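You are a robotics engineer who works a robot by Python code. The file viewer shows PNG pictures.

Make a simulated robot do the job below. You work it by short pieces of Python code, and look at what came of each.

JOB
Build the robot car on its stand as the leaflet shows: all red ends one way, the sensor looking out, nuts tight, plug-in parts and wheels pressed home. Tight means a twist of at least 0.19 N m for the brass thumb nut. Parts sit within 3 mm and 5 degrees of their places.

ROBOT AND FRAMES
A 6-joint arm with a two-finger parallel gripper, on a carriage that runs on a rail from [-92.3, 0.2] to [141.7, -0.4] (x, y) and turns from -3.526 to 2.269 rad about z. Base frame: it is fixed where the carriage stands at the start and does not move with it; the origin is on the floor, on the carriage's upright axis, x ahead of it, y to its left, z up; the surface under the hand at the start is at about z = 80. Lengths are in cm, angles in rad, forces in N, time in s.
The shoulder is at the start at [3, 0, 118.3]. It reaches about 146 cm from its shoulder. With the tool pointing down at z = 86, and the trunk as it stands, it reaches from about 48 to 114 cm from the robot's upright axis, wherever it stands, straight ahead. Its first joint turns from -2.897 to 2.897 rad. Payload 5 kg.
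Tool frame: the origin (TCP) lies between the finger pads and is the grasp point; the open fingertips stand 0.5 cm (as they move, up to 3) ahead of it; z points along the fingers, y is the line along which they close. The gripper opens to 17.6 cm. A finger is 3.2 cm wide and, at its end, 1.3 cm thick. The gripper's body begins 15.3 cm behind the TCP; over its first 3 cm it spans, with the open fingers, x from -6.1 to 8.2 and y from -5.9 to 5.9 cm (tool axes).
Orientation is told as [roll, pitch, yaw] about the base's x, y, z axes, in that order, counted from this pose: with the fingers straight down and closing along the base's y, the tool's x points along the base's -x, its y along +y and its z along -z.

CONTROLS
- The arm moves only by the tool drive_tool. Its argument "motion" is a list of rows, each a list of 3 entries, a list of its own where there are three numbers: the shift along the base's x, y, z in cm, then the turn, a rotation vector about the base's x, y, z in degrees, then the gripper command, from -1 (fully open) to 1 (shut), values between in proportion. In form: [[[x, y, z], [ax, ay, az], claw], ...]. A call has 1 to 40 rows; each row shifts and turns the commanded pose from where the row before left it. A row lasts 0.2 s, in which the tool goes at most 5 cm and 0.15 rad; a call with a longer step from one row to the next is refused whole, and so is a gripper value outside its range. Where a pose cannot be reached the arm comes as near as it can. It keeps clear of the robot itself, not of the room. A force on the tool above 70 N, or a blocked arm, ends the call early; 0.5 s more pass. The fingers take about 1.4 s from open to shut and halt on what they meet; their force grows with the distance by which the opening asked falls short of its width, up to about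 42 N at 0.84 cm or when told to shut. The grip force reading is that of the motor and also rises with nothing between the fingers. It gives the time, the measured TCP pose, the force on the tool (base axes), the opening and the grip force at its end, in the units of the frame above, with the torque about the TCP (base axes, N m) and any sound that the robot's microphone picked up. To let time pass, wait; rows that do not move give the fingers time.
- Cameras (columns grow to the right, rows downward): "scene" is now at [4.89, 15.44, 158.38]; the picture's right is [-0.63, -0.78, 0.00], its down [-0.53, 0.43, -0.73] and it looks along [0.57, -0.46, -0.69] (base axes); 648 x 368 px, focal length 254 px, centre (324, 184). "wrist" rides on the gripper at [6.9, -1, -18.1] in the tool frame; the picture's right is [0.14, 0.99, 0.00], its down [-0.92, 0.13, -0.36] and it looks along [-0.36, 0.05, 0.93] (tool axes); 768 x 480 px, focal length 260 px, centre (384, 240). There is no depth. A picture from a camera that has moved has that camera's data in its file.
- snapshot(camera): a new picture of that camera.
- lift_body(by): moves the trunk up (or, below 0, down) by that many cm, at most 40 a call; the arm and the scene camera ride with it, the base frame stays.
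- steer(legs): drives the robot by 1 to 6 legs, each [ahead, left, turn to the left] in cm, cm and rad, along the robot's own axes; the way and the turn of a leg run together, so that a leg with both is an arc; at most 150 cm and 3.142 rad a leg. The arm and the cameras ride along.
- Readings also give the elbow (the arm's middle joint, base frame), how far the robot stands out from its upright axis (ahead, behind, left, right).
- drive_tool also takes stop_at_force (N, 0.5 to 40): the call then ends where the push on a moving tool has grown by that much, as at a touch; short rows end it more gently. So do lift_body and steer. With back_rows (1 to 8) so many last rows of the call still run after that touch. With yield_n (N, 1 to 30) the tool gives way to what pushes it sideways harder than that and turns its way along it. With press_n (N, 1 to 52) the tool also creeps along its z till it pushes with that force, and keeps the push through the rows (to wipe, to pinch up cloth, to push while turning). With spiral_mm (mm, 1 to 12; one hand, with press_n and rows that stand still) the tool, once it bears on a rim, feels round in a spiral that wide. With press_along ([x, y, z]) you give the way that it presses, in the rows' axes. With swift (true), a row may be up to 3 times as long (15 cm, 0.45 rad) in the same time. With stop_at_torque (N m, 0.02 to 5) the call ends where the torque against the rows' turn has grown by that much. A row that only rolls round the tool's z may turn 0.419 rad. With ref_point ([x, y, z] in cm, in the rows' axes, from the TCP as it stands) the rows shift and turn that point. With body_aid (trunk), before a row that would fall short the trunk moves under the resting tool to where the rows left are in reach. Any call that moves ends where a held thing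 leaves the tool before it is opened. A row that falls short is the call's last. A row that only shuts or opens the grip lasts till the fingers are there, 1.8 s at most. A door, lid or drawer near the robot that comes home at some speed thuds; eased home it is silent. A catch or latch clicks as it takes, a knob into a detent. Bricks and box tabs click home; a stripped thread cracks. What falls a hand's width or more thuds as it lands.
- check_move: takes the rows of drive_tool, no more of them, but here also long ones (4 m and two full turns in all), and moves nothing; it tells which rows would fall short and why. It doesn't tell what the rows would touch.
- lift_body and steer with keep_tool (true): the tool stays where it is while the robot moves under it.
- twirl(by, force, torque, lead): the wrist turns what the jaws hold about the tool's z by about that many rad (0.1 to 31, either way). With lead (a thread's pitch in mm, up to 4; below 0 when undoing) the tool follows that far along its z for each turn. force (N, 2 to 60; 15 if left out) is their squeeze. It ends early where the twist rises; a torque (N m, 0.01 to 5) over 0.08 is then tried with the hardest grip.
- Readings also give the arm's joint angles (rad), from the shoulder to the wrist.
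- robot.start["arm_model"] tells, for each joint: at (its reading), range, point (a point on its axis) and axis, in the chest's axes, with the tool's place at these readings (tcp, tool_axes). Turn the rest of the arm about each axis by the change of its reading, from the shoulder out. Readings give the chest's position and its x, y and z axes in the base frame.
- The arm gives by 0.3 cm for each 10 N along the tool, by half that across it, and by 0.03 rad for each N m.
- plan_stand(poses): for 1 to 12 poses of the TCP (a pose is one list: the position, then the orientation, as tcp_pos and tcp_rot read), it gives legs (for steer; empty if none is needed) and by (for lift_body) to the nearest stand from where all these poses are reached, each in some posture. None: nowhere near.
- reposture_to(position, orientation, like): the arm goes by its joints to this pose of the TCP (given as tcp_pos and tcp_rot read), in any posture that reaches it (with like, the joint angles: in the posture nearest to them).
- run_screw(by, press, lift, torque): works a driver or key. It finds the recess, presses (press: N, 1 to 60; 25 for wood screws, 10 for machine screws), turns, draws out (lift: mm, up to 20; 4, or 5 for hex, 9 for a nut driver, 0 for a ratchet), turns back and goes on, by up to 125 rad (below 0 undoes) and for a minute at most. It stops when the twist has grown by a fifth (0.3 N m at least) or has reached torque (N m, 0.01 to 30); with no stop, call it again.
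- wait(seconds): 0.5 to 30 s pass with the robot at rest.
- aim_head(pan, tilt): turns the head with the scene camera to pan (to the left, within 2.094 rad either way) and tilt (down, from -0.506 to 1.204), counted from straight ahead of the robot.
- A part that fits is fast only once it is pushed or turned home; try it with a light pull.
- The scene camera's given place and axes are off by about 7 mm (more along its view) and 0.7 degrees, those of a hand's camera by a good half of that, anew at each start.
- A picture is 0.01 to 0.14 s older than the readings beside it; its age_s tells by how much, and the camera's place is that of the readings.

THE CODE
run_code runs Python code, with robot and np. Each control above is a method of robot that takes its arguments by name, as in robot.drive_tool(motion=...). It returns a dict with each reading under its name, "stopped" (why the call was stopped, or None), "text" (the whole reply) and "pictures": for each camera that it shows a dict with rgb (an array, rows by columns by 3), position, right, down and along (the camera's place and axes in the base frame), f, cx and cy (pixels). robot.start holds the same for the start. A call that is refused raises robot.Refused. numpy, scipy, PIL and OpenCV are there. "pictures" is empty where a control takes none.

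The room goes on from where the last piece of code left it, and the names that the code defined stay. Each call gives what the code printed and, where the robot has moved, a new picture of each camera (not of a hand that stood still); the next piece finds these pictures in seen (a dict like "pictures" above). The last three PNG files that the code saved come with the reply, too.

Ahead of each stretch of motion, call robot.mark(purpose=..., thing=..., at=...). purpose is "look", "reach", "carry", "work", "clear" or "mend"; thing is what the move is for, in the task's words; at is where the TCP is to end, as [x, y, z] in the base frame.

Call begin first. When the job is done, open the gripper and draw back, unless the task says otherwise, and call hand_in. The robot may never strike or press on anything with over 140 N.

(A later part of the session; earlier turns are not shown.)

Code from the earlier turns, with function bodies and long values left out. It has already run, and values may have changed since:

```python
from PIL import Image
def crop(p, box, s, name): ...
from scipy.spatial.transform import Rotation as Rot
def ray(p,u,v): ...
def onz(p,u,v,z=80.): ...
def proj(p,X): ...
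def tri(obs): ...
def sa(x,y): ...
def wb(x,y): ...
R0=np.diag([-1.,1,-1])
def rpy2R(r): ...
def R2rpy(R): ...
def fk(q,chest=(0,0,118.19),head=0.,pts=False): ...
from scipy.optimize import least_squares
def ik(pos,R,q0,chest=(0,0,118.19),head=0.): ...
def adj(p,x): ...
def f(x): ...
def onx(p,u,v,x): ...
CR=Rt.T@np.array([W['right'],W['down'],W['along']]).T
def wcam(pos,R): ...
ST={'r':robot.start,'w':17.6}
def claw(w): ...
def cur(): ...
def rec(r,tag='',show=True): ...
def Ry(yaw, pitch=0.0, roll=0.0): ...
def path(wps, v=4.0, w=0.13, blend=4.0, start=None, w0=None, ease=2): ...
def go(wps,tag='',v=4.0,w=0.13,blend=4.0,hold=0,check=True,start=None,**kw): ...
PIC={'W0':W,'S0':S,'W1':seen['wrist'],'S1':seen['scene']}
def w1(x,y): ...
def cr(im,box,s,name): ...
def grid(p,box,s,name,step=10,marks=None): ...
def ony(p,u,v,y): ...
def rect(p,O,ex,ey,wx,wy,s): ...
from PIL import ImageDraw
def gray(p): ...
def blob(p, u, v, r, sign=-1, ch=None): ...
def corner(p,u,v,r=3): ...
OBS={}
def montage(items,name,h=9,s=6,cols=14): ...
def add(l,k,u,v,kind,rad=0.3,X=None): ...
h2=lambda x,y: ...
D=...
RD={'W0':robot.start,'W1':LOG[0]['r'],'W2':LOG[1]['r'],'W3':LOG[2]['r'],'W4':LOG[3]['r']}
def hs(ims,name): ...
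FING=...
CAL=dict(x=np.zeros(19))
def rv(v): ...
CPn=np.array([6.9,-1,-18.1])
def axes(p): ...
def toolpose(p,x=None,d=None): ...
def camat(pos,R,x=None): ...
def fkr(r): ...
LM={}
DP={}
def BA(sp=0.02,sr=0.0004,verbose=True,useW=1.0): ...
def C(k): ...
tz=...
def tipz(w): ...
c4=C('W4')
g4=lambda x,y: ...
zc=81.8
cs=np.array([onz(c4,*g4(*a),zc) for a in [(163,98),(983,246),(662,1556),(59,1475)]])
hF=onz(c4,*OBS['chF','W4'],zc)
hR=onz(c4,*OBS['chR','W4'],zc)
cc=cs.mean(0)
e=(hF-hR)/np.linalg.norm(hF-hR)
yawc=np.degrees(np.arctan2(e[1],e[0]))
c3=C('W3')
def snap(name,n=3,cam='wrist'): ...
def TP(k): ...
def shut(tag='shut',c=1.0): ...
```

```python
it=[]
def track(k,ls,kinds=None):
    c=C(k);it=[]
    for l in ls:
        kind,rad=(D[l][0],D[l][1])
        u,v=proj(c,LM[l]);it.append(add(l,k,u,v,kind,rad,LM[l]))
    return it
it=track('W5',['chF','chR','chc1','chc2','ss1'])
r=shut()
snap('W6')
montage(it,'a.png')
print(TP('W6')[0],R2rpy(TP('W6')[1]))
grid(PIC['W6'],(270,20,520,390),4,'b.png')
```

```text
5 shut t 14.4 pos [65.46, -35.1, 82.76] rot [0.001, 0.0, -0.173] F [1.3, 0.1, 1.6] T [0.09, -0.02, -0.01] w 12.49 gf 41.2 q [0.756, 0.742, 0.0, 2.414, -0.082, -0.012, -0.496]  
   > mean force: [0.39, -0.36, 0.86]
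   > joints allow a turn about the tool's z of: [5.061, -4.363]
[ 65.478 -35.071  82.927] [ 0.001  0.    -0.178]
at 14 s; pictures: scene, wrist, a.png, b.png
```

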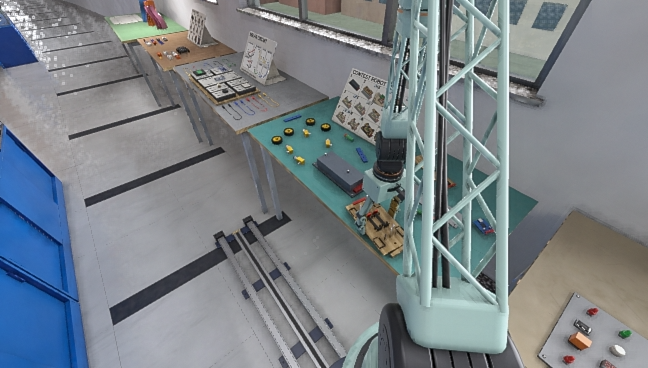

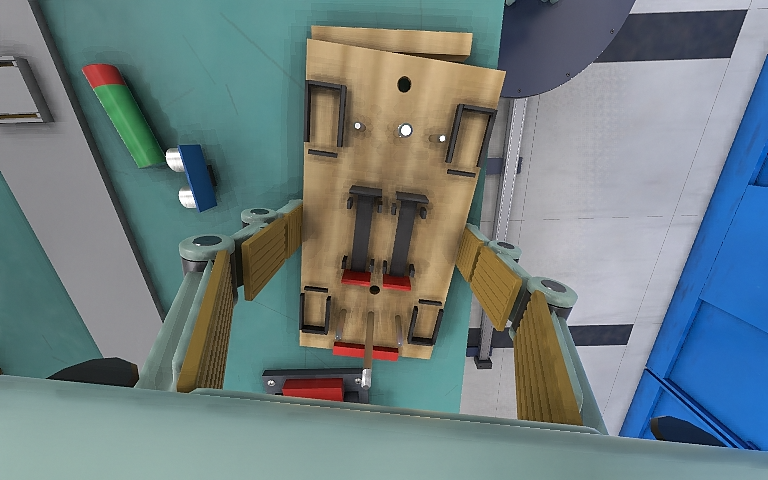

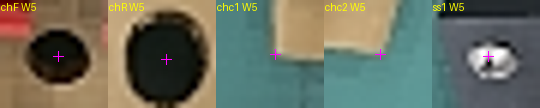

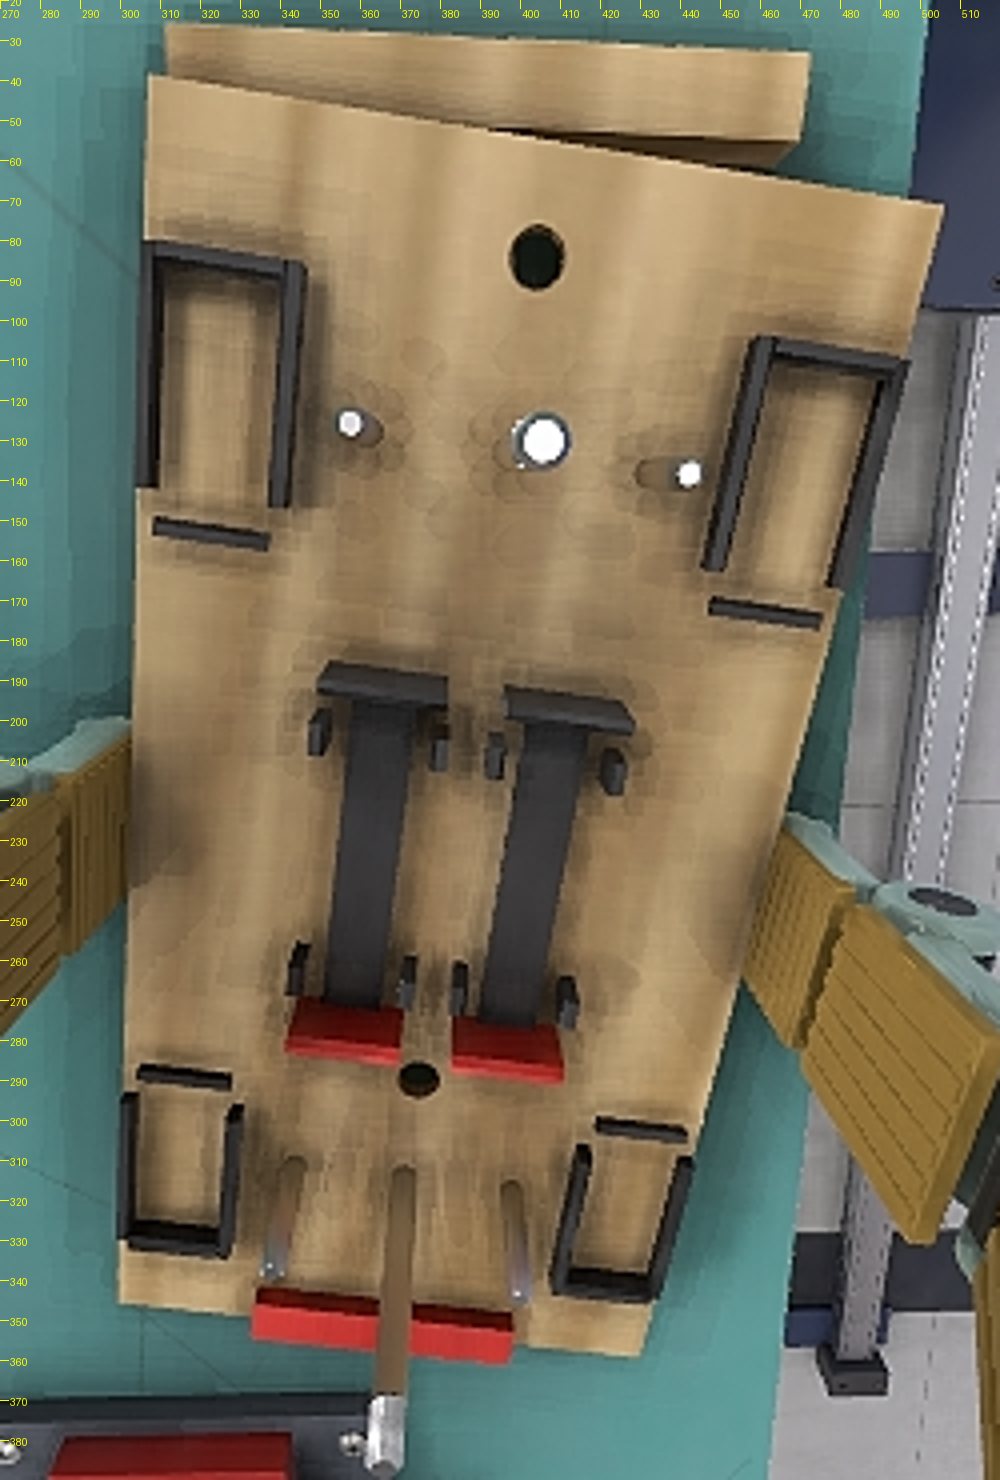

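```python
def TC(k=None):
    c=camat(np.zeros(3),np.eye(3))
    if k is not None: c['rgb']=PIC[k]['rgb']
    return c
def pnp(c,P,uv,p0,R_0,prior=None):
    P=np.array(P,float);uv=np.array(uv,float)
    def f(x):
        r=(proj(c,P@(rv(x[3:])@R_0).T+p0+x[:3])-uv).ravel()/0.3
        return r if prior is None else np.r_[r,x/np.array(prior)]
    s=least_squares(f,np.zeros(6));return p0+s.x[:3],rv(s.x[3:])@R_0,np.round(s.fun[:2*len(P)]*0.3,1)
CHM=[[-12,-6.25,0],[-12,6.25,0],[12,6.25,0],[12,-6.25,0],[5,0,0],[-10.4,0,0]]
def chassis_in_hand(k,g):
    p=PIC[k];uv=[corner(p,*a) for a in g[:4]]+[blob(p,*g[4],4.5),blob(p,*g[5],7.5)]
    return uv,pnp(TC(),CHM,uv,np.array([0,0,1.]),R0)
g6=[(270+x/4,20+y/4) for x,y in [(148,73),(945,205),(641,1357),(118,1303),(418,1079),(537,257)]]
uv,(pc,Rc_,res)=chassis_in_hand('W6',g6);print(uv,pc,np.degrees(Rot.from_matrix(Rc_@R0).as_rotvec()),res)
robot.mark(purpose='carry',thing='chassis plate',at=[95.1,-42.84,86.2])
r=go([([65.45,-35.1,89],None,None),([78,-40,93],Ry(-85),None),([95.1,-42.84,91.5],Ry(-180.25),None),([95.1,-42.84,88.8],None,None)],'carry',v=3.5,blend=2.5)
snap('W7')
Image.fromarray(PIC['W7']['rgb']).resize((1536,960),Image.BICUBIC).save('a.png')
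```

```text
[(307.0313415527344, 38.4077033996582), (506.125732421875, 71.28364562988281), (429.5255126953125, 359.1197814941406), (299.87982177734375, 345.95538330078125), (np.float64(374.6140984536383), np.float64(289.88767046733716)), (np.float64(404.33705955631666), np.float64(84.48146426673463))] [0.017 0.021 1.102] [ 0.425  0.015 -0.418] [-0.2 -0.1  0.   0.1  0.5  0.  -0.5 -0.2  0.1 -0.1  0.   0.2]
6 carry t 20.6 pos [95.15, -42.82, 88.78] rot [0.003, 0.007, 3.14] F [0.3, -0.6, -0.5] T [0.04, -0.02, 0.02] w 12.49 gf 41.2 q [0.571, 0.815, 0.0, 1.766, 0.002, 0.552, 2.573]  
   > joints allow a turn about the tool's z of: [0.349, -5.585]
at 21 s; pictures: scene, wrist, a.png
```

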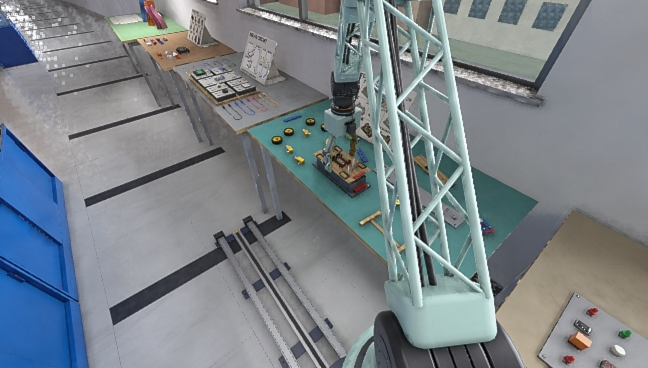

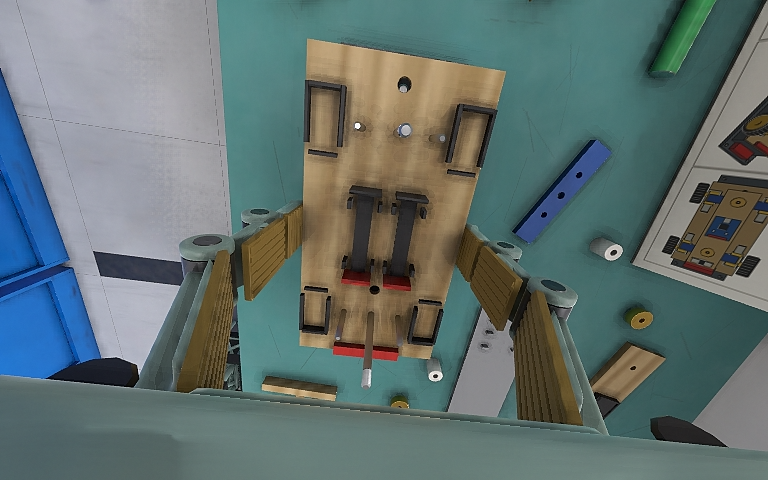

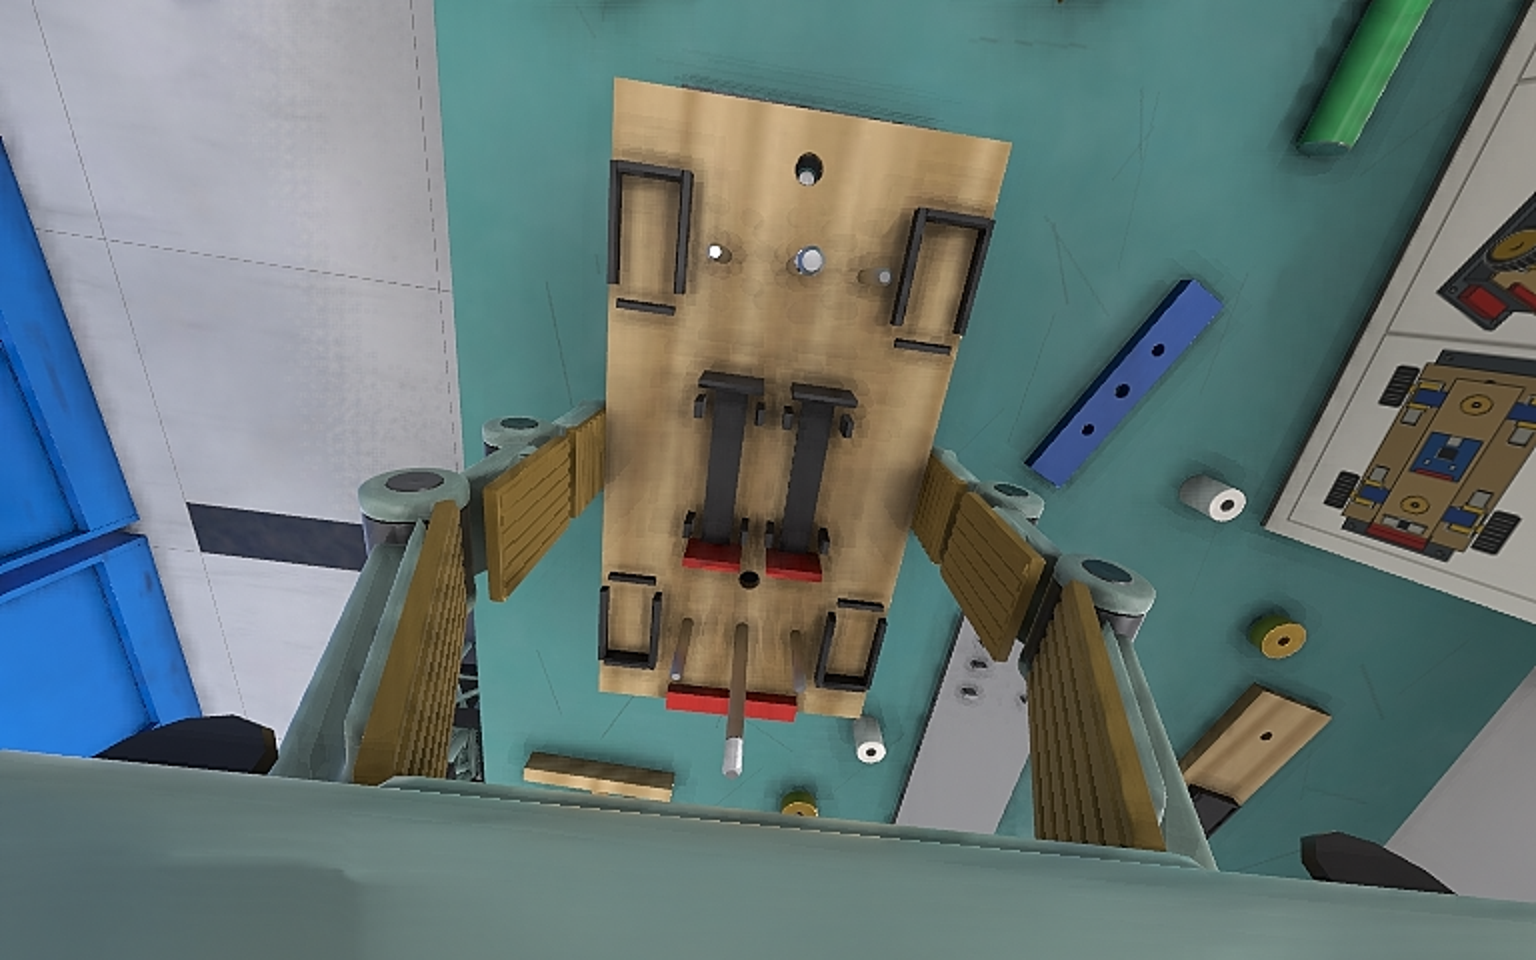

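```python
it=track('W7',['b1a','b1b','b1m','sp1','sp2','nut2','dkR','lfc'])
OBS['pinR','W7']=blob(PIC['W7'],403.3,88.6,3.2,1,np.array([-0.5,0,1.2]));it.append(('pinR',PIC['W7'],*OBS['pinR','W7']))
montage(it,'a.png',s=8)
BA(sp=0.1,sr=0.0018)
for l in ['pinF','pinR','ss1','ss2','chF','sp1','nut2','b1m','dkR']: print(l,LM[l])
pos,R=TP('W7');print(pos,R2rpy(R))
uv,(pc,Rc_,res)=chassis_in_hand('W6',g6);print(pc,np.degrees(Rot.from_matrix(Rc_@R0).as_rotvec()),res)
print([np.round(np.array(corner(PIC['W7'],*a))-b,1) for a,b in zip(g6[:4],uv)])
for h in CHM: print(pos+R@(pc+Rc_@np.array(h)))
```

```text
cost 66.54323055145026 img rms 0.17282850684621606 finger [-0.   0.2 -0.   0.2  0.1 -0.6 -0.  -0.1  0.1  0.1  0.  -0.   0.   0.2 -0.  -0.1  0.1  0.1 -0.   0.   0.   0.1 -0.2  0.  -0.1  0. ]
Rw [ 0.032 -0.013  0.209] Rg [-0.031  0.066  0.211] pg [-0.023  0.041  0.038] 
Rt [-0.034 -0.081 -0.331] [0.072 0.083 0.064] pt [0.193 0.125 0.046] [0.042 0.033 0.082] [-0.042  0.004  0.029]
tips [(17.6, np.float64(0.49), np.float64(-0.0)), (8.96, np.float64(2.78), np.float64(0.01)), (15.6, np.float64(1.3), np.float64(0.03)), (0.0, np.float64(2.53), np.float64(0.0))]
{'W0': ([-0.01, 0.06, 0.01], [0.04, 0.01, -0.03]), 'W1': ([0.08, 0.05, 0.07], [-0.01, -0.03, -0.02]), 'W2': ([-0.03, 0.02, -0.14], [0.04, -0.11, -0.05]), 'W3': ([-0.0, 0.09, -0.02], [0.0, -0.0, 0.02]), 'W4': ([-0.06, -0.07, 0.01], [-0.02, 0.02, -0.01]), 'W5': ([-0.01, -0.11, 0.04], [-0.03, -0.02, 0.01]), 'W7': ([0.04, -0.05, 0.0], [-0.02, 0.02, 0.01])}
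pinF [ 90.136 -42.737  85.95 ]
pinR [105.563 -42.766  86.11 ]
ss1 [ 81.957 -47.434  80.72 ]
ss2 [ 81.976 -38.162  80.682]
chF [ 70.364 -35.819  81.706]
sp1 [ 75.075 -52.559  82.025]
nut2 [ 86.413 -75.775  81.084]
b1m [ 99.485 -60.519  80.601]
dkR [ 78.628 -79.196  80.55 ]
[ 95.122 -42.783  88.756] [ 0.004  0.006 -3.141]
[0.021 0.017 1.098] [ 0.334 -0.042 -0.467] [-0.2 -0.1  0.   0.1  0.5  0.  -0.5 -0.2  0.1 -0.1  0.   0.2]
[array([0.1, 0.2]), array([0., 0.]), array([ 0.4, -0.1]), array([-0.2, -0. ])]
[107.095 -36.448  87.741]
[107.205 -48.948  87.715]
[ 83.205 -49.16   87.577]
[ 83.095 -36.66   87.604]
[ 90.15  -42.848  87.63 ]
[105.55  -42.712  87.719]
at 21 s; pictures: a.png
```

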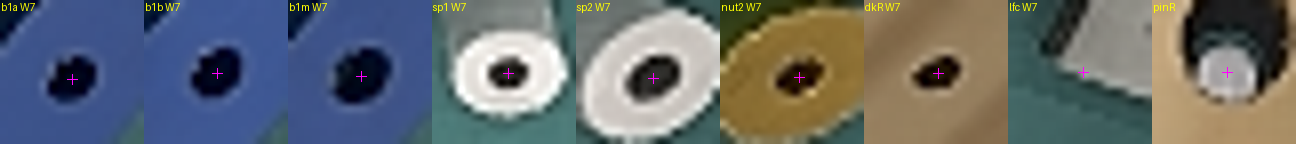

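```python
OBS.pop(('lfc','W7'));BA(sp=0.1,sr=0.0018)
print(LM['pinF'],LM['pinR'],LM['ss1'],LM['ss2'])
def Rz(d): return rv([0,0,np.radians(d)])
uv,(pc,Rc_,res)=chassis_in_hand('W6',g6)
e=LM['pinF']-LM['pinR'];e[2]=0;e/=np.linalg.norm(e);ys=np.degrees(np.arctan2(e[1],e[0]))
ctr=(LM['pinF']+LM['pinR'])/2+2.7*e;print(ctr,ys)
def tool_for(po,Ro,ph,Rh):
    R=Ro@Rh.T;return np.array(po)-R@ph,R
pt,Rt_=tool_for([ctr[0],ctr[1],86.9],Rz(ys),pc,Rc_);print(pt,R2rpy(Rt_))
r=go([(pt,Rt_,None)],'align',v=0.5,start=TP('W7'),stop_at_force=6)
snap('W8');it=track('W8',['b1a','b1b','b1m','sp1','sp2','nut2','dkR'])
def loc(k,ls=None,sp=0.1,sr=0.002,show=True):
    ls=[l for (l,kk) in OBS if kk==k and l in LM] if ls is None else ls
    X=np.array([LM[l] for l in ls]);uv=np.array([OBS[l,k] for l in ls])
    f=lambda d:np.r_[(proj(camat(*toolpose(PIC[k],None,d)),X)-uv).ravel()/0.25,d[:3]/sp,d[3:]/sr]
    s=least_squares(f,np.zeros(6),loss='soft_l1',f_scale=2);DP[k]=s.x
    pos,R=TP(k)
    if show: print(k,'loc',pos,R2rpy(R),'res',np.round(s.fun[:-6]*.25,1))
    return pos,R
pos,R=loc('W8')
for h in CHM[4:]: print(pos+R@(pc+Rc_@np.array(h)))
grid(PIC['W8'],(385,65,425,105),12,'a.png')
```

```text
cost 52.33735261720881 img rms 0.10577223614392314 finger [-0.   0.2 -0.   0.2  0.1 -0.6  0.  -0.1  0.   0.1  0.  -0.   0.   0.2 -0.  -0.1  0.1  0.1 -0.   0.1  0.   0.  -0.2  0.  -0.1  0. ]
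Rw [ 0.033 -0.014  0.218] Rg [-0.029  0.066  0.218] pg [-0.023  0.041  0.039] 
Rt [-0.042 -0.061 -0.322] [0.072 0.083 0.064] pt [0.19  0.123 0.031] [0.042 0.033 0.083] [-0.024  0.005  0.032]
tips [(17.6, np.float64(0.49), np.float64(-0.0)), (8.96, np.float64(2.78), np.float64(0.01)), (15.6, np.float64(1.29), np.float64(0.03)), (0.0, np.float64(2.53), np.float64(-0.0))]
{'W0': ([-0.01, 0.05, 0.0], [0.07, 0.02, -0.04]), 'W1': ([0.08, 0.04, 0.05], [0.01, -0.02, -0.02]), 'W2': ([0.01, 0.05, -0.1], [0.03, -0.09, -0.07]), 'W3': ([-0.02, 0.08, -0.02], [-0.01, -0.0, 0.01]), 'W4': ([-0.06, -0.07, 0.01], [-0.03, 0.01, -0.01]), 'W5': ([-0.02, -0.11, 0.04], [-0.03, -0.02, 0.01]), 'W7': ([0.02, -0.05, 0.01], [-0.02, 0.0, 0.02])}
[ 90.118 -42.741  85.954] [105.551 -42.77   86.1  ] [ 81.939 -47.435  80.736] [ 81.96  -38.165  80.699]
[ 95.135 -42.75   86.027] 179.8917075838913
[ 95.111 -42.728  87.986] [0.006 0.    3.132]
7 align t 22.1 pos [95.18, -42.82, 87.98] rot [0.003, -0.007, 3.123] F [-0.9, -0.5, -2.0] T [0.0, 0.03, 0.02] w 12.49 gf 41.4 q [0.567, 0.827, 0.0, 1.758, -0.01, 0.56, 2.606]  
   > joints allow a turn about the tool's z of: [0.349, -5.585]
W8 loc [ 95.135 -42.728  88.037] [ 0.003 -0.006  3.123] res [ 0.   0.2 -0.   0.  -0.  -0.1 -0.1  0.  -0.  -0.1  0.  -0.   0.  -0. ]
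[ 90.152 -42.693  86.985]
[105.55  -42.861  86.88 ]
at 22 s; pictures: scene, wrist, a.png
```

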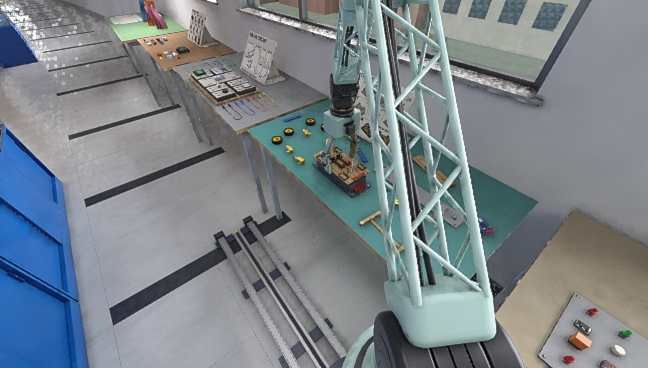

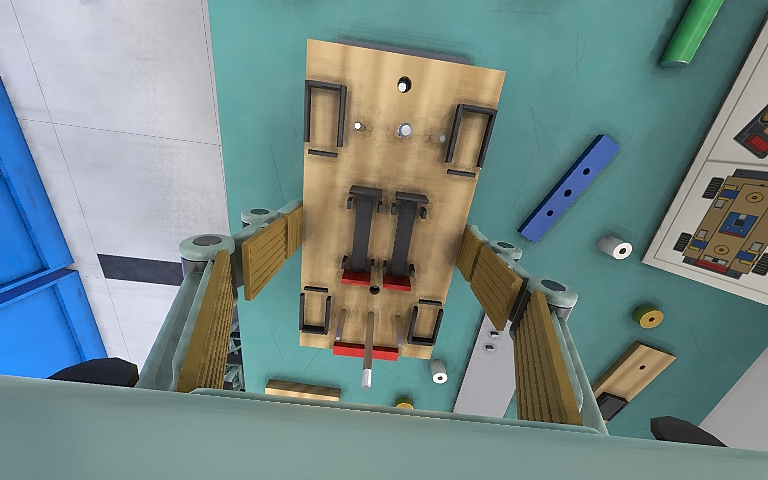

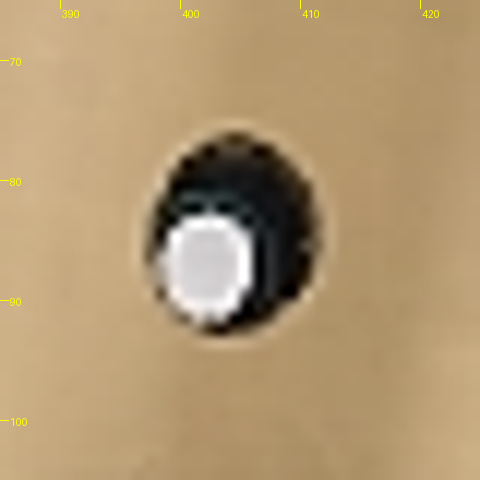

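```python
def rel(d,rot=(0,0,0),n=1,tag='',c=None,hold=0,**kw):
    c=claw(ST['w']) if c is None else c
    rows=[[(np.array(d,float)/n).tolist(),(np.array(rot,float)/n).tolist(),c]]*n+[[[0,0,0],[0,0,0],c]]*hold
    ST['w']=(1-c)*8.8
    return rec(robot.drive_tool(motion=rows,**kw),tag)
rows=[[[-0.01,0.02,-0.3],[0.1,0.25,0.3],1]]+[[[0,0,-0.3],[0,0,0],1]]*8
r=rec(robot.drive_tool(motion=rows,stop_at_force=7),'lower')
snap('W9');it=track('W9',['b1a','b1b','b1m','sp1','sp2','nut2','dkR']);pos,R=loc('W9')
uv9,(pc9,Rc9,res)=chassis_in_hand('W9',g6);print(pc9,np.degrees(Rot.from_matrix(Rc9@R0).as_rotvec()),res)
for h in CHM: print(pos+R@(pc9+Rc9@np.array(h)))
grid(PIC['W9'],(270,20,520,390),4,'a.png')
```

```text
8 lower t 23.4 pos [95.22, -42.68, 87.4] rot [0.004, -0.007, 3.133] F [-0.9, -2.1, -2.4] T [-0.06, 0.03, -0.07] w 12.49 gf 40.9 q [0.565, 0.834, 0.0, 1.759, -0.012, 0.552, 2.597] STOP stopped in row 4: the force on the tool changed by as much as was asked; the commanded pose now lies on the row's line, as far along as the tool got
   > joints allow a turn about the tool's z of: [0.349, -5.585]
   > stopped in row 4: the force on the tool changed by as much as was asked; the commanded pose now lies on the row's line, as far along as the tool got
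W9 loc [ 95.153 -42.713  87.431] [ 0.004 -0.008  3.132] res [-0.1  0.2  0.1 -0.   0.  -0.1 -0.1  0.1  0.   0.  -0.  -0.1  0.  -0.1]
[0.008 0.013 1.054] [ 0.028  0.401 -0.342] [-0.3 -0.1  0.1  0.2  0.1  0.3 -0.3 -0.1  0.5 -0.6 -0.   0.1]
[107.17  -36.517  86.341]
[107.131 -49.017  86.39 ]
[ 83.134 -48.943  86.412]
[ 83.173 -36.443  86.363]
[ 90.153 -42.715  86.381]
[105.551 -42.762  86.367]
at 23 s; pictures: scene, wrist, a.png
```

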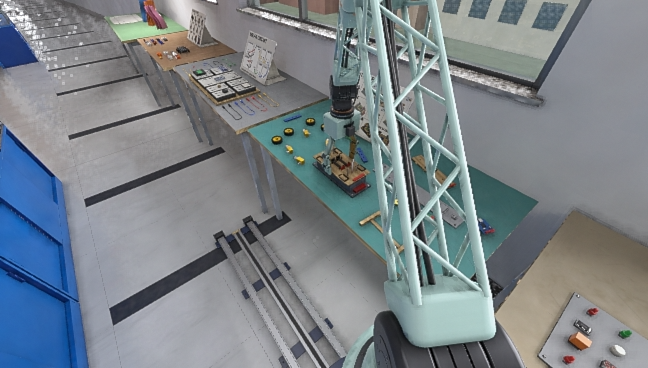

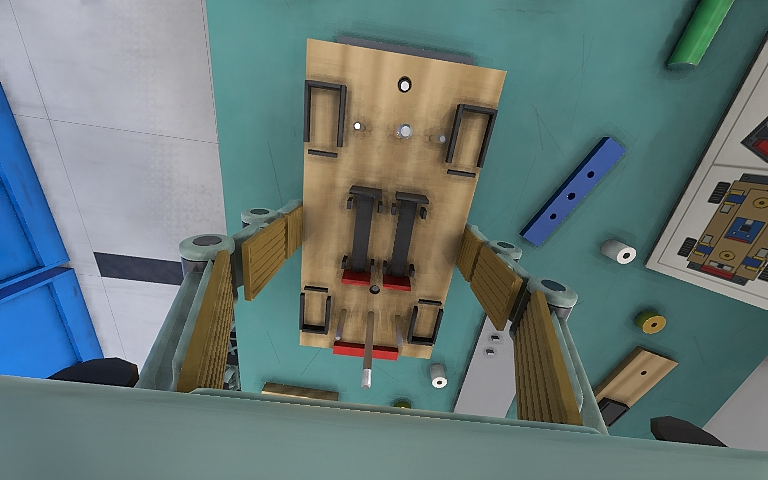

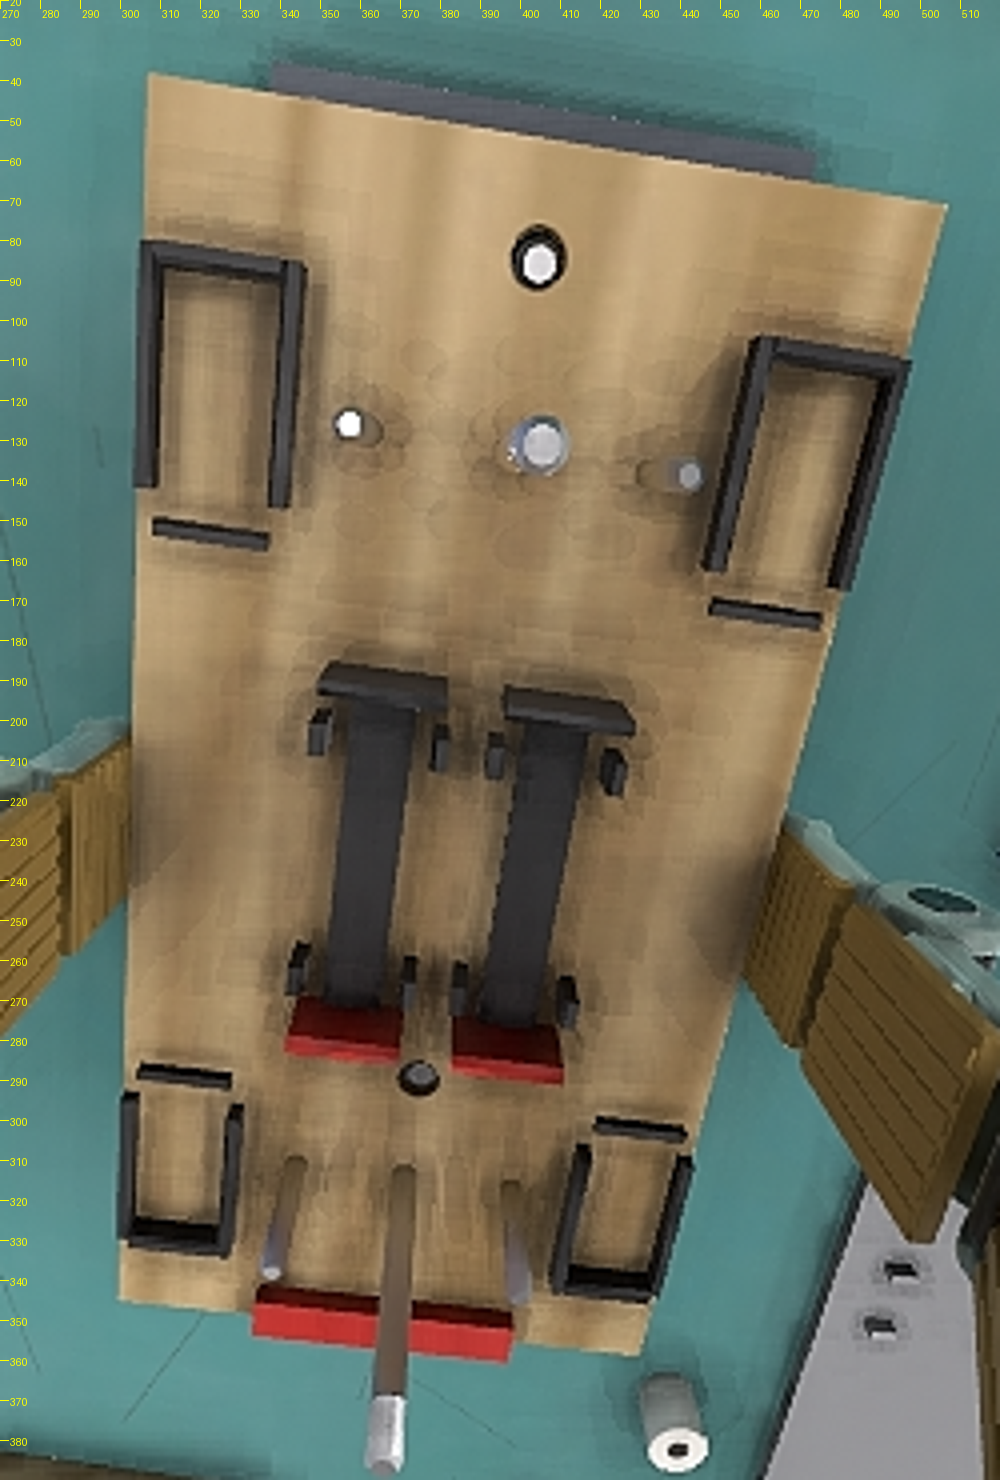

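```python
r=rel([0,-0.02,-1.8],n=8,tag='lower',c=1,stop_at_force=12)
snap('W10');it=track('W10',['b1a','b1b','b1m','sp1','sp2','nut2','dkR']);pos,R=loc('W10')
uv9,(pc9,Rc9,res)=chassis_in_hand('W10',g6);print(pc9,np.degrees(Rot.from_matrix(Rc9@R0).as_rotvec()),res)
for h in CHM: print(pos+R@(pc9+Rc9@np.array(h)))
grid(PIC['W10'],(270,20,520,390),4,'a.png')
```

```text
9 lower t 25.5 pos [95.14, -42.71, 86.19] rot [0.002, -0.008, 3.133] F [-0.1, -1.2, -0.7] T [0.04, 0.01, 0.08] w 12.49 gf 40.8 q [0.567, 0.848, 0.0, 1.759, -0.012, 0.539, 2.595] STOP stopped in row 8: the force on the tool changed by as much as was asked; the commanded pose now lies on the row's line, as far along as the tool got
   > joints allow a turn about the tool's z of: [0.349, -5.585]
   > stopped in row 8: the force on the tool changed by as much as was asked; the commanded pose now lies on the row's line, as far along as the tool got
W10 loc [ 95.101 -42.721  86.35 ] [ 0.003 -0.009  3.132] res [-0.   0.3  0.  -0.2  0.  -0.1 -0.   0.2  0.   0.   0.1  0.  -0.1 -0.1]
[ 0.12  -0.131  1.333] [-1.026 -0.198  0.041] [ 1.3 -0.1 -2.5 -0.6 -1.9 -1.1 -1.5 -3.4  5.   7.9 -0.3 -2.2]
[107.27  -36.468  84.736]
[107.145 -48.966  85.002]
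[ 83.15  -48.723  85.295]
[ 83.274 -36.225  85.029]
[ 90.211 -42.545  85.077]
[105.608 -42.701  84.889]
at 25 s; pictures: scene, wrist, a.png
```

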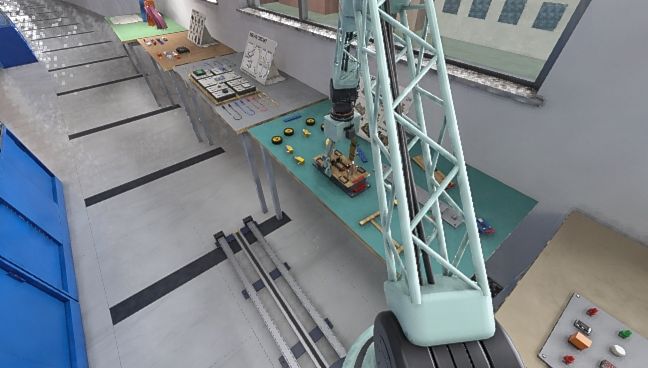

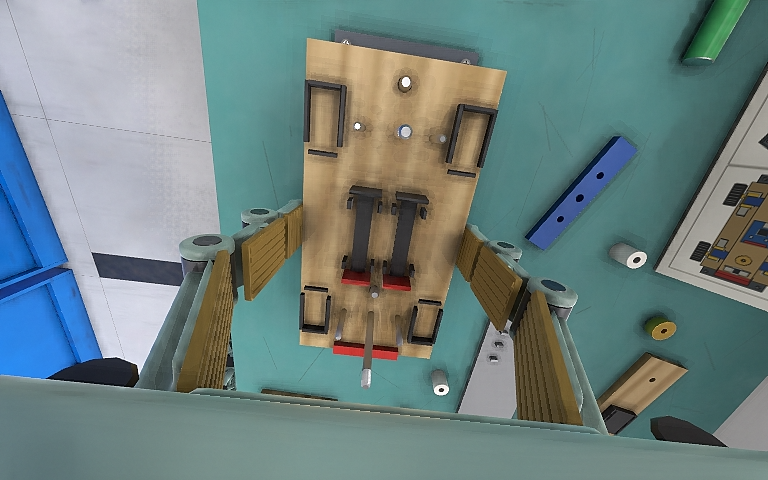

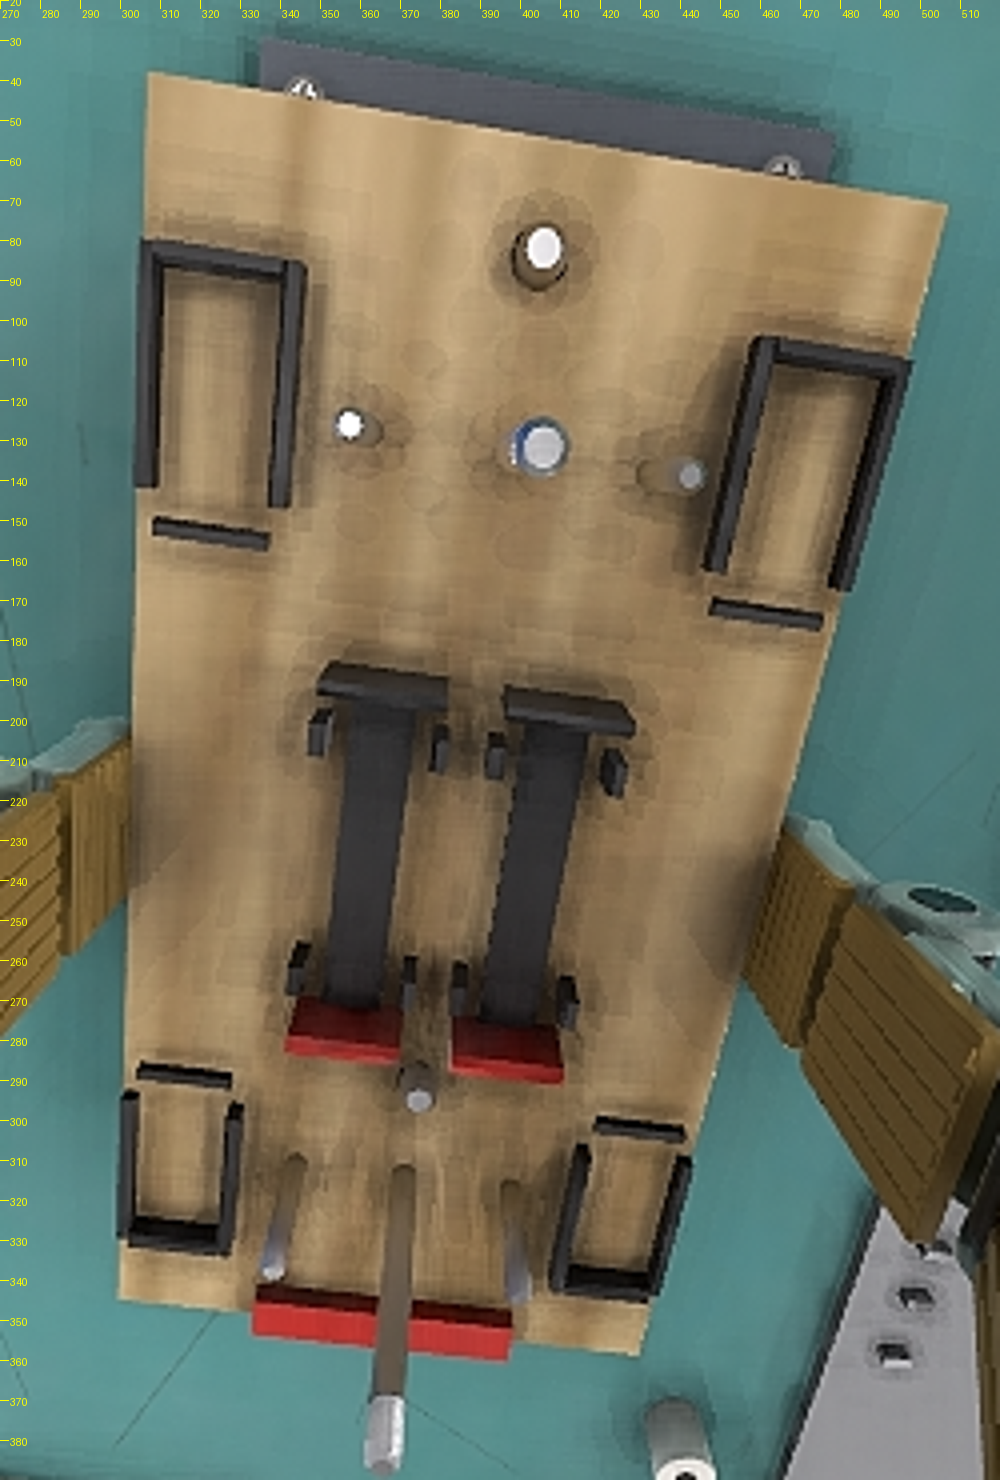

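```python
def ortho(k,ctr,wx,wy,z,s,yaw=0,name=None,marks=None,ticks=1):
    c=C(k);R=Rz(yaw);ex=R[:,0];ey=-R[:,1]
    O=np.array([ctr[0],ctr[1],z])-ex*wx/2-ey*wy/2
    im=Image.fromarray(rect(c,O,ex,ey,wx,wy,s));d=ImageDraw.Draw(im)
    for i in np.arange(-int(wx/2),int(wx/2)+1,ticks):
        x=(i+wx/2)*s;d.line([x,0,x,8],fill=(255,255,0));d.text((x+2,8),'%g'%i,fill=(255,255,0))
    for i in np.arange(-int(wy/2),int(wy/2)+1,ticks):
        y=(wy/2-i)*s;d.line([0,y,8,y],fill=(255,255,0));d.text((10,y-4),'%g'%i,fill=(255,255,0))
    for m in (marks or []):
        m=np.atleast_2d(m);xy=[((a+wx/2)*s,(wy/2-b)*s) for a,b in m]
        if len(xy)==1: x,y=xy[0];d.line([x-5,y,x+5,y],fill=(255,0,255));d.line([x,y-5,x,y+5],fill=(255,0,255))
        else: d.line(xy,fill=(255,0,255))
    if name: im.save(name)
    return im
def vs(ims,name):
    M=Image.new('RGB',(max(i.width for i in ims),sum(i.height for i in ims)));y=0
    for i in ims: M.paste(i,(0,y));y+=i.height
    M.save(name)
hF=LM['chF'];hR=onz(C('W5'),*OBS['chR','W5'],hF[2]);e=(hF-hR)/np.linalg.norm(hF-hR);y0=np.degrees(np.arctan2(e[1],e[0]));c00=hF-5*e;print(c00,y0,np.linalg.norm(hF-hR))
ortho('W5',c00,26,14,hF[2],60,y0,'a.png')
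vs([ortho(k,c00,26,16,hF[2],45,y0) for k in ['W0','W1']],'b.png')
```

```text
[ 65.421 -34.99   81.729] -9.565226590739034 15.39997874307752
at 25 s; pictures: a.png, b.png
```

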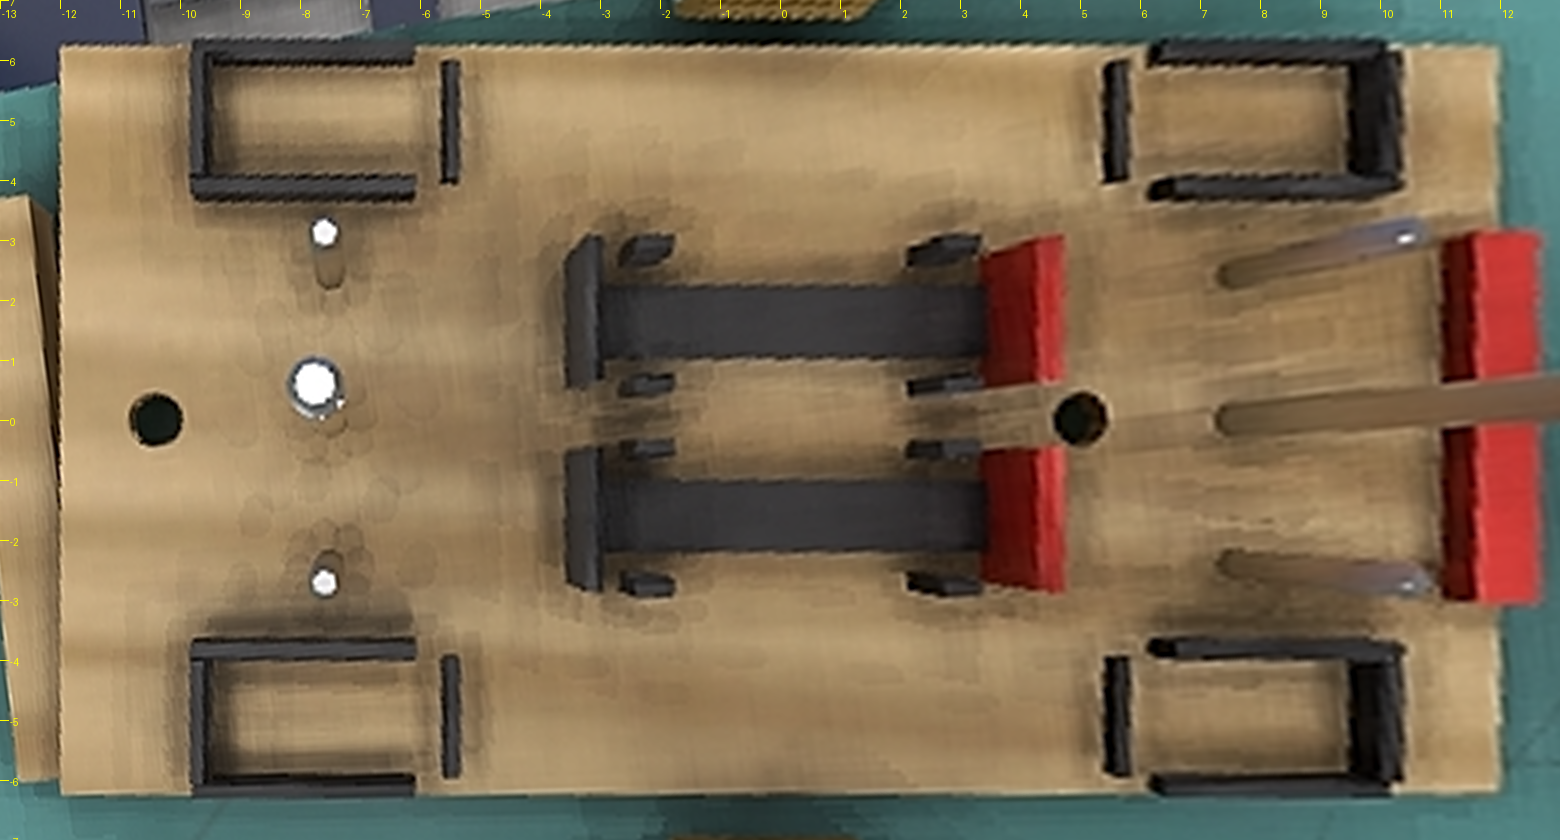

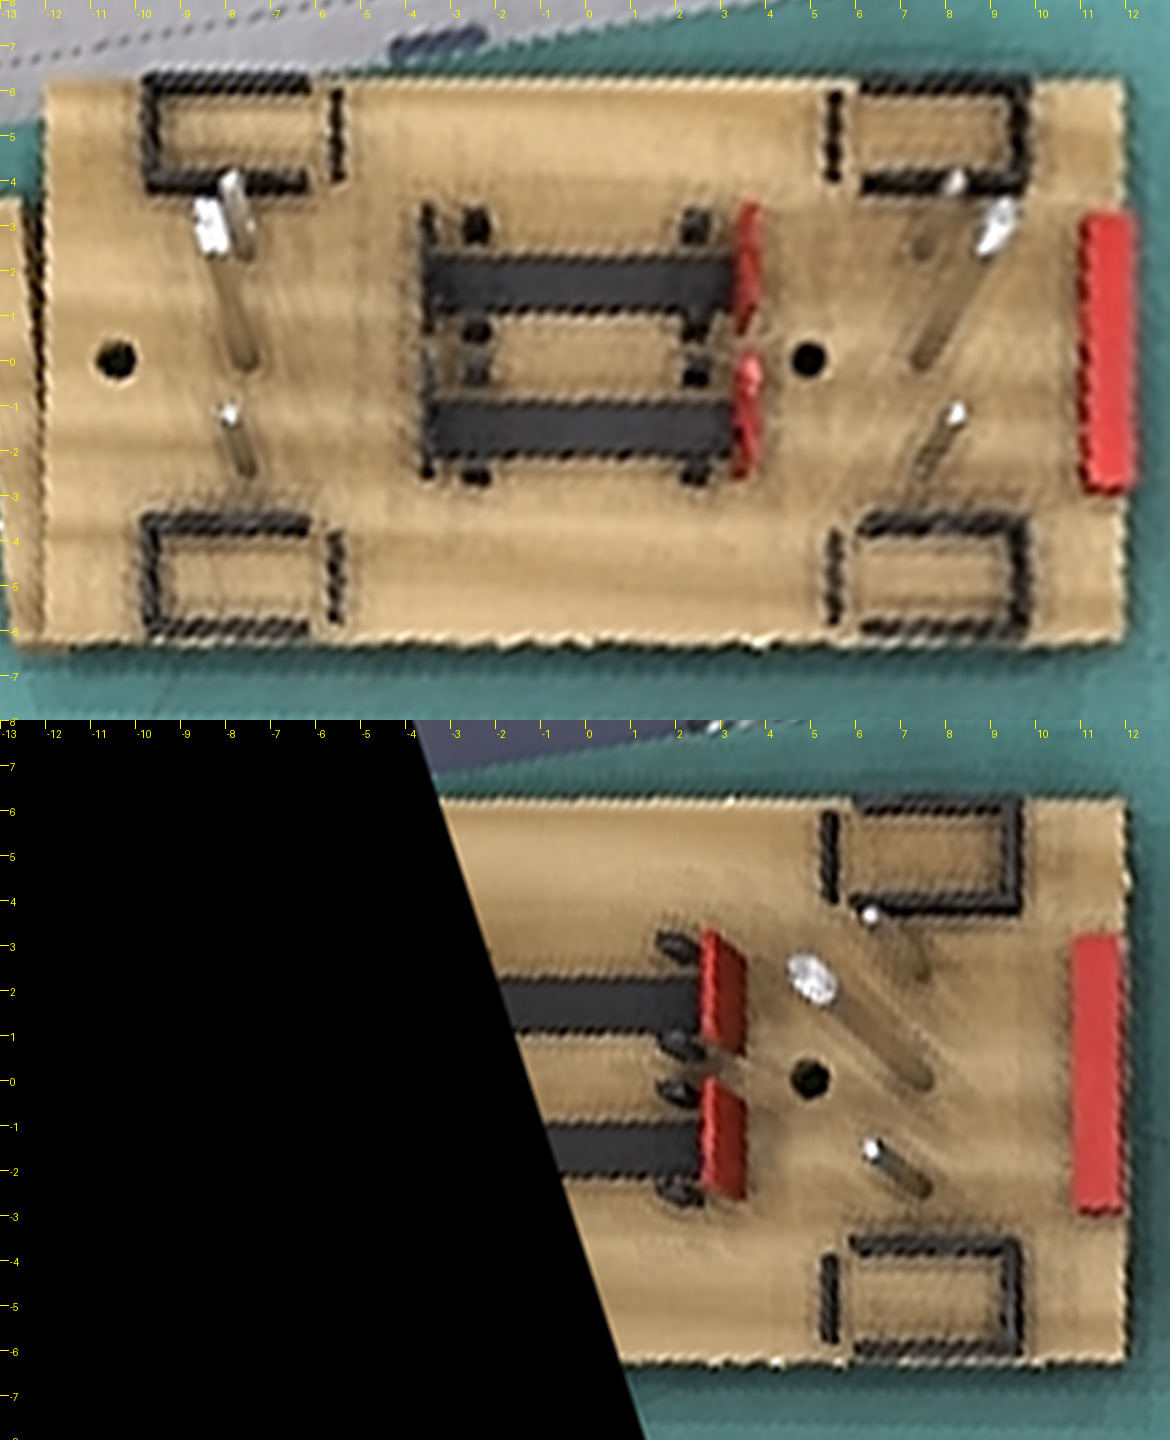

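```python
hs([ortho(k,(58,-52),14,12,80.93,42,0) for k in ['W0','W4','W5']],'a.png')
```

```text
at 25 s; pictures: a.png
```

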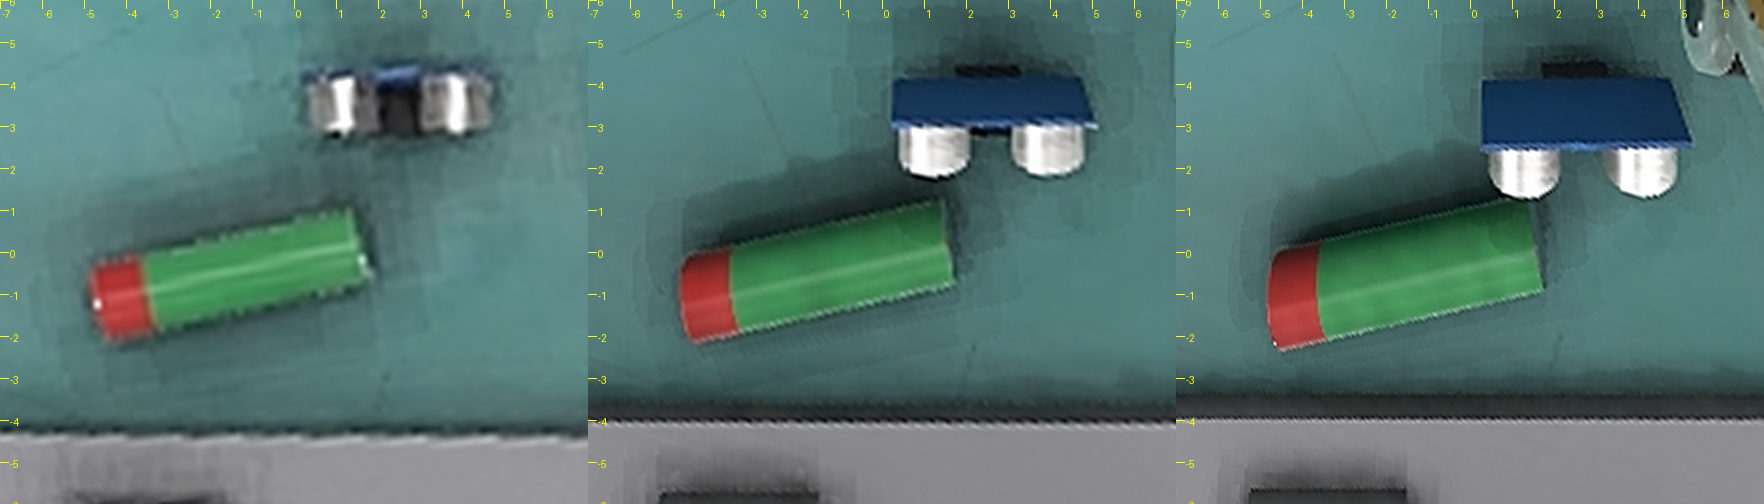

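```python
ST['cmd']=(np.array([95.11,-42.72,86.28]),rpy2R([0.001,-0.010,3.132]))
def drive(rows,tag='',check=True,**kw):
    assert len(rows)<=40,len(rows)
    if check:
        c=robot.check_move(motion=rows)
        if ST['okmsg'] not in c['text']:
            print('CHECK:',c['text']); raise RuntimeError('not reachable')
    r=robot.drive_tool(motion=rows,**kw); ST['w']=(1-rows[-1][2])*8.8
    p,R=ST['cmd'];Ps=[p];Rs=[R]
    for a,b,_ in rows:
        p=p+np.array(a);R=rv(np.radians(b))@R;Ps.append(p);Rs.append(R)
    rec(r,tag)
    mp=np.array(r['tcp_pos'])
    if r['stopped']:
        import re
        m=re.search(r'row (\d+)',r['stopped']);i=int(m.group(1)) if m else len(rows)
        i=min(i,len(rows));ST['w']=(1-rows[i-1][2])*8.8
        best=None
        for j in range(1,i+1):
            d=Ps[j]-Ps[j-1];t=np.clip((mp-Ps[j-1])@d/max(d@d,1e-9),0,1);q=Ps[j-1]+t*d
            if best is None or np.linalg.norm(q-mp)<=best[0]: best=(np.linalg.norm(q-mp),q,Rs[j])
        p,R=best[1:]
    ST['cmd']=(p,R)
    print('   meas-cmd',np.round(mp-p,2),np.round(Rot.from_matrix(rpy2R(r['tcp_rot'])@R.T).as_rotvec(),3))
    return r
def go(wps,tag='',v=4.0,w=0.13,blend=3.0,hold=0,pre=(),post=(),**kw):
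    rows,wd=path(wps,v,w,blend,start=ST['cmd'],w0=(1-pre[-1][2])*8.8 if pre else None)
    rows=list(pre)+rows+[[[0,0,0],[0,0,0],rows[-1][2]]]*hold+list(post)
    return drive(rows,tag,**kw)
def still(w): return [[0,0,0],[0,0,0],claw(w)]
def rel(d,rot=(0,0,0),n=1,tag='',w=None,hold=0,**kw):
    c=claw(ST['w'] if w is None else w)
    return drive([[(np.array(d,float)/n).tolist(),(np.array(rot,float)/n).tolist(),c]]*n+[[[0,0,0],[0,0,0],c]]*hold,tag,**kw)
def shut(tag='shut',w=0): return drive([still(w)],tag,check=False)
robot.mark(purpose='clear',thing='chassis plate',at=[95.1,-42.7,96])
r=go([([95.1,-42.7,91],None,14.5),([90,-44,97],None,13)],'release',pre=[still(14.3)])
snap('W11')
robot.mark(purpose='reach',thing='battery',at=[56.45,-52.55,83.3])
r=go([([62,-51.5,93],Ry(-168.2),3.6),([56.45,-52.55,89],None,3.3),([56.45,-52.55,83.3],None,None)],'to cell 1')
snap('W12')
Image.fromarray(PIC['W11']['rgb']).resize((1536,960),Image.BICUBIC).save('a.png')
grid(PIC['W12'],(300,150,470,320),6,'b.png')
```

```text
10 release t 29.2 pos [89.91, -43.95, 97.01] rot [0.0, -0.013, 3.128] F [0.3, 0.1, 0.4] T [0.03, 0.03, 0.0] w 12.96 gf 0.1 q [0.616, 0.689, 0.0, 1.82, -0.012, 0.644, 2.55]  
   > joints allow a turn about the tool's z of: [0.349, -5.411]
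   meas-cmd [-0.09  0.05  0.01] [ 0.001  0.003 -0.004]
11 to cell 1 t 32.6 pos [56.46, -52.71, 83.31] rot [0.001, -0.004, -2.936] F [-0.9, -0.5, 0.3] T [0.03, 0.0, 0.03] w 3.37 gf 0.1 q [1.079, 0.757, 0.0, 2.227, -0.007, 0.159, 1.868]  
   > joints allow a turn about the tool's z of: [1.222, -4.887]
   meas-cmd [ 0.01 -0.16  0.01] [-0.002  0.004 -0.   ]
at 33 s; pictures: scene, wrist, a.png, b.png
```

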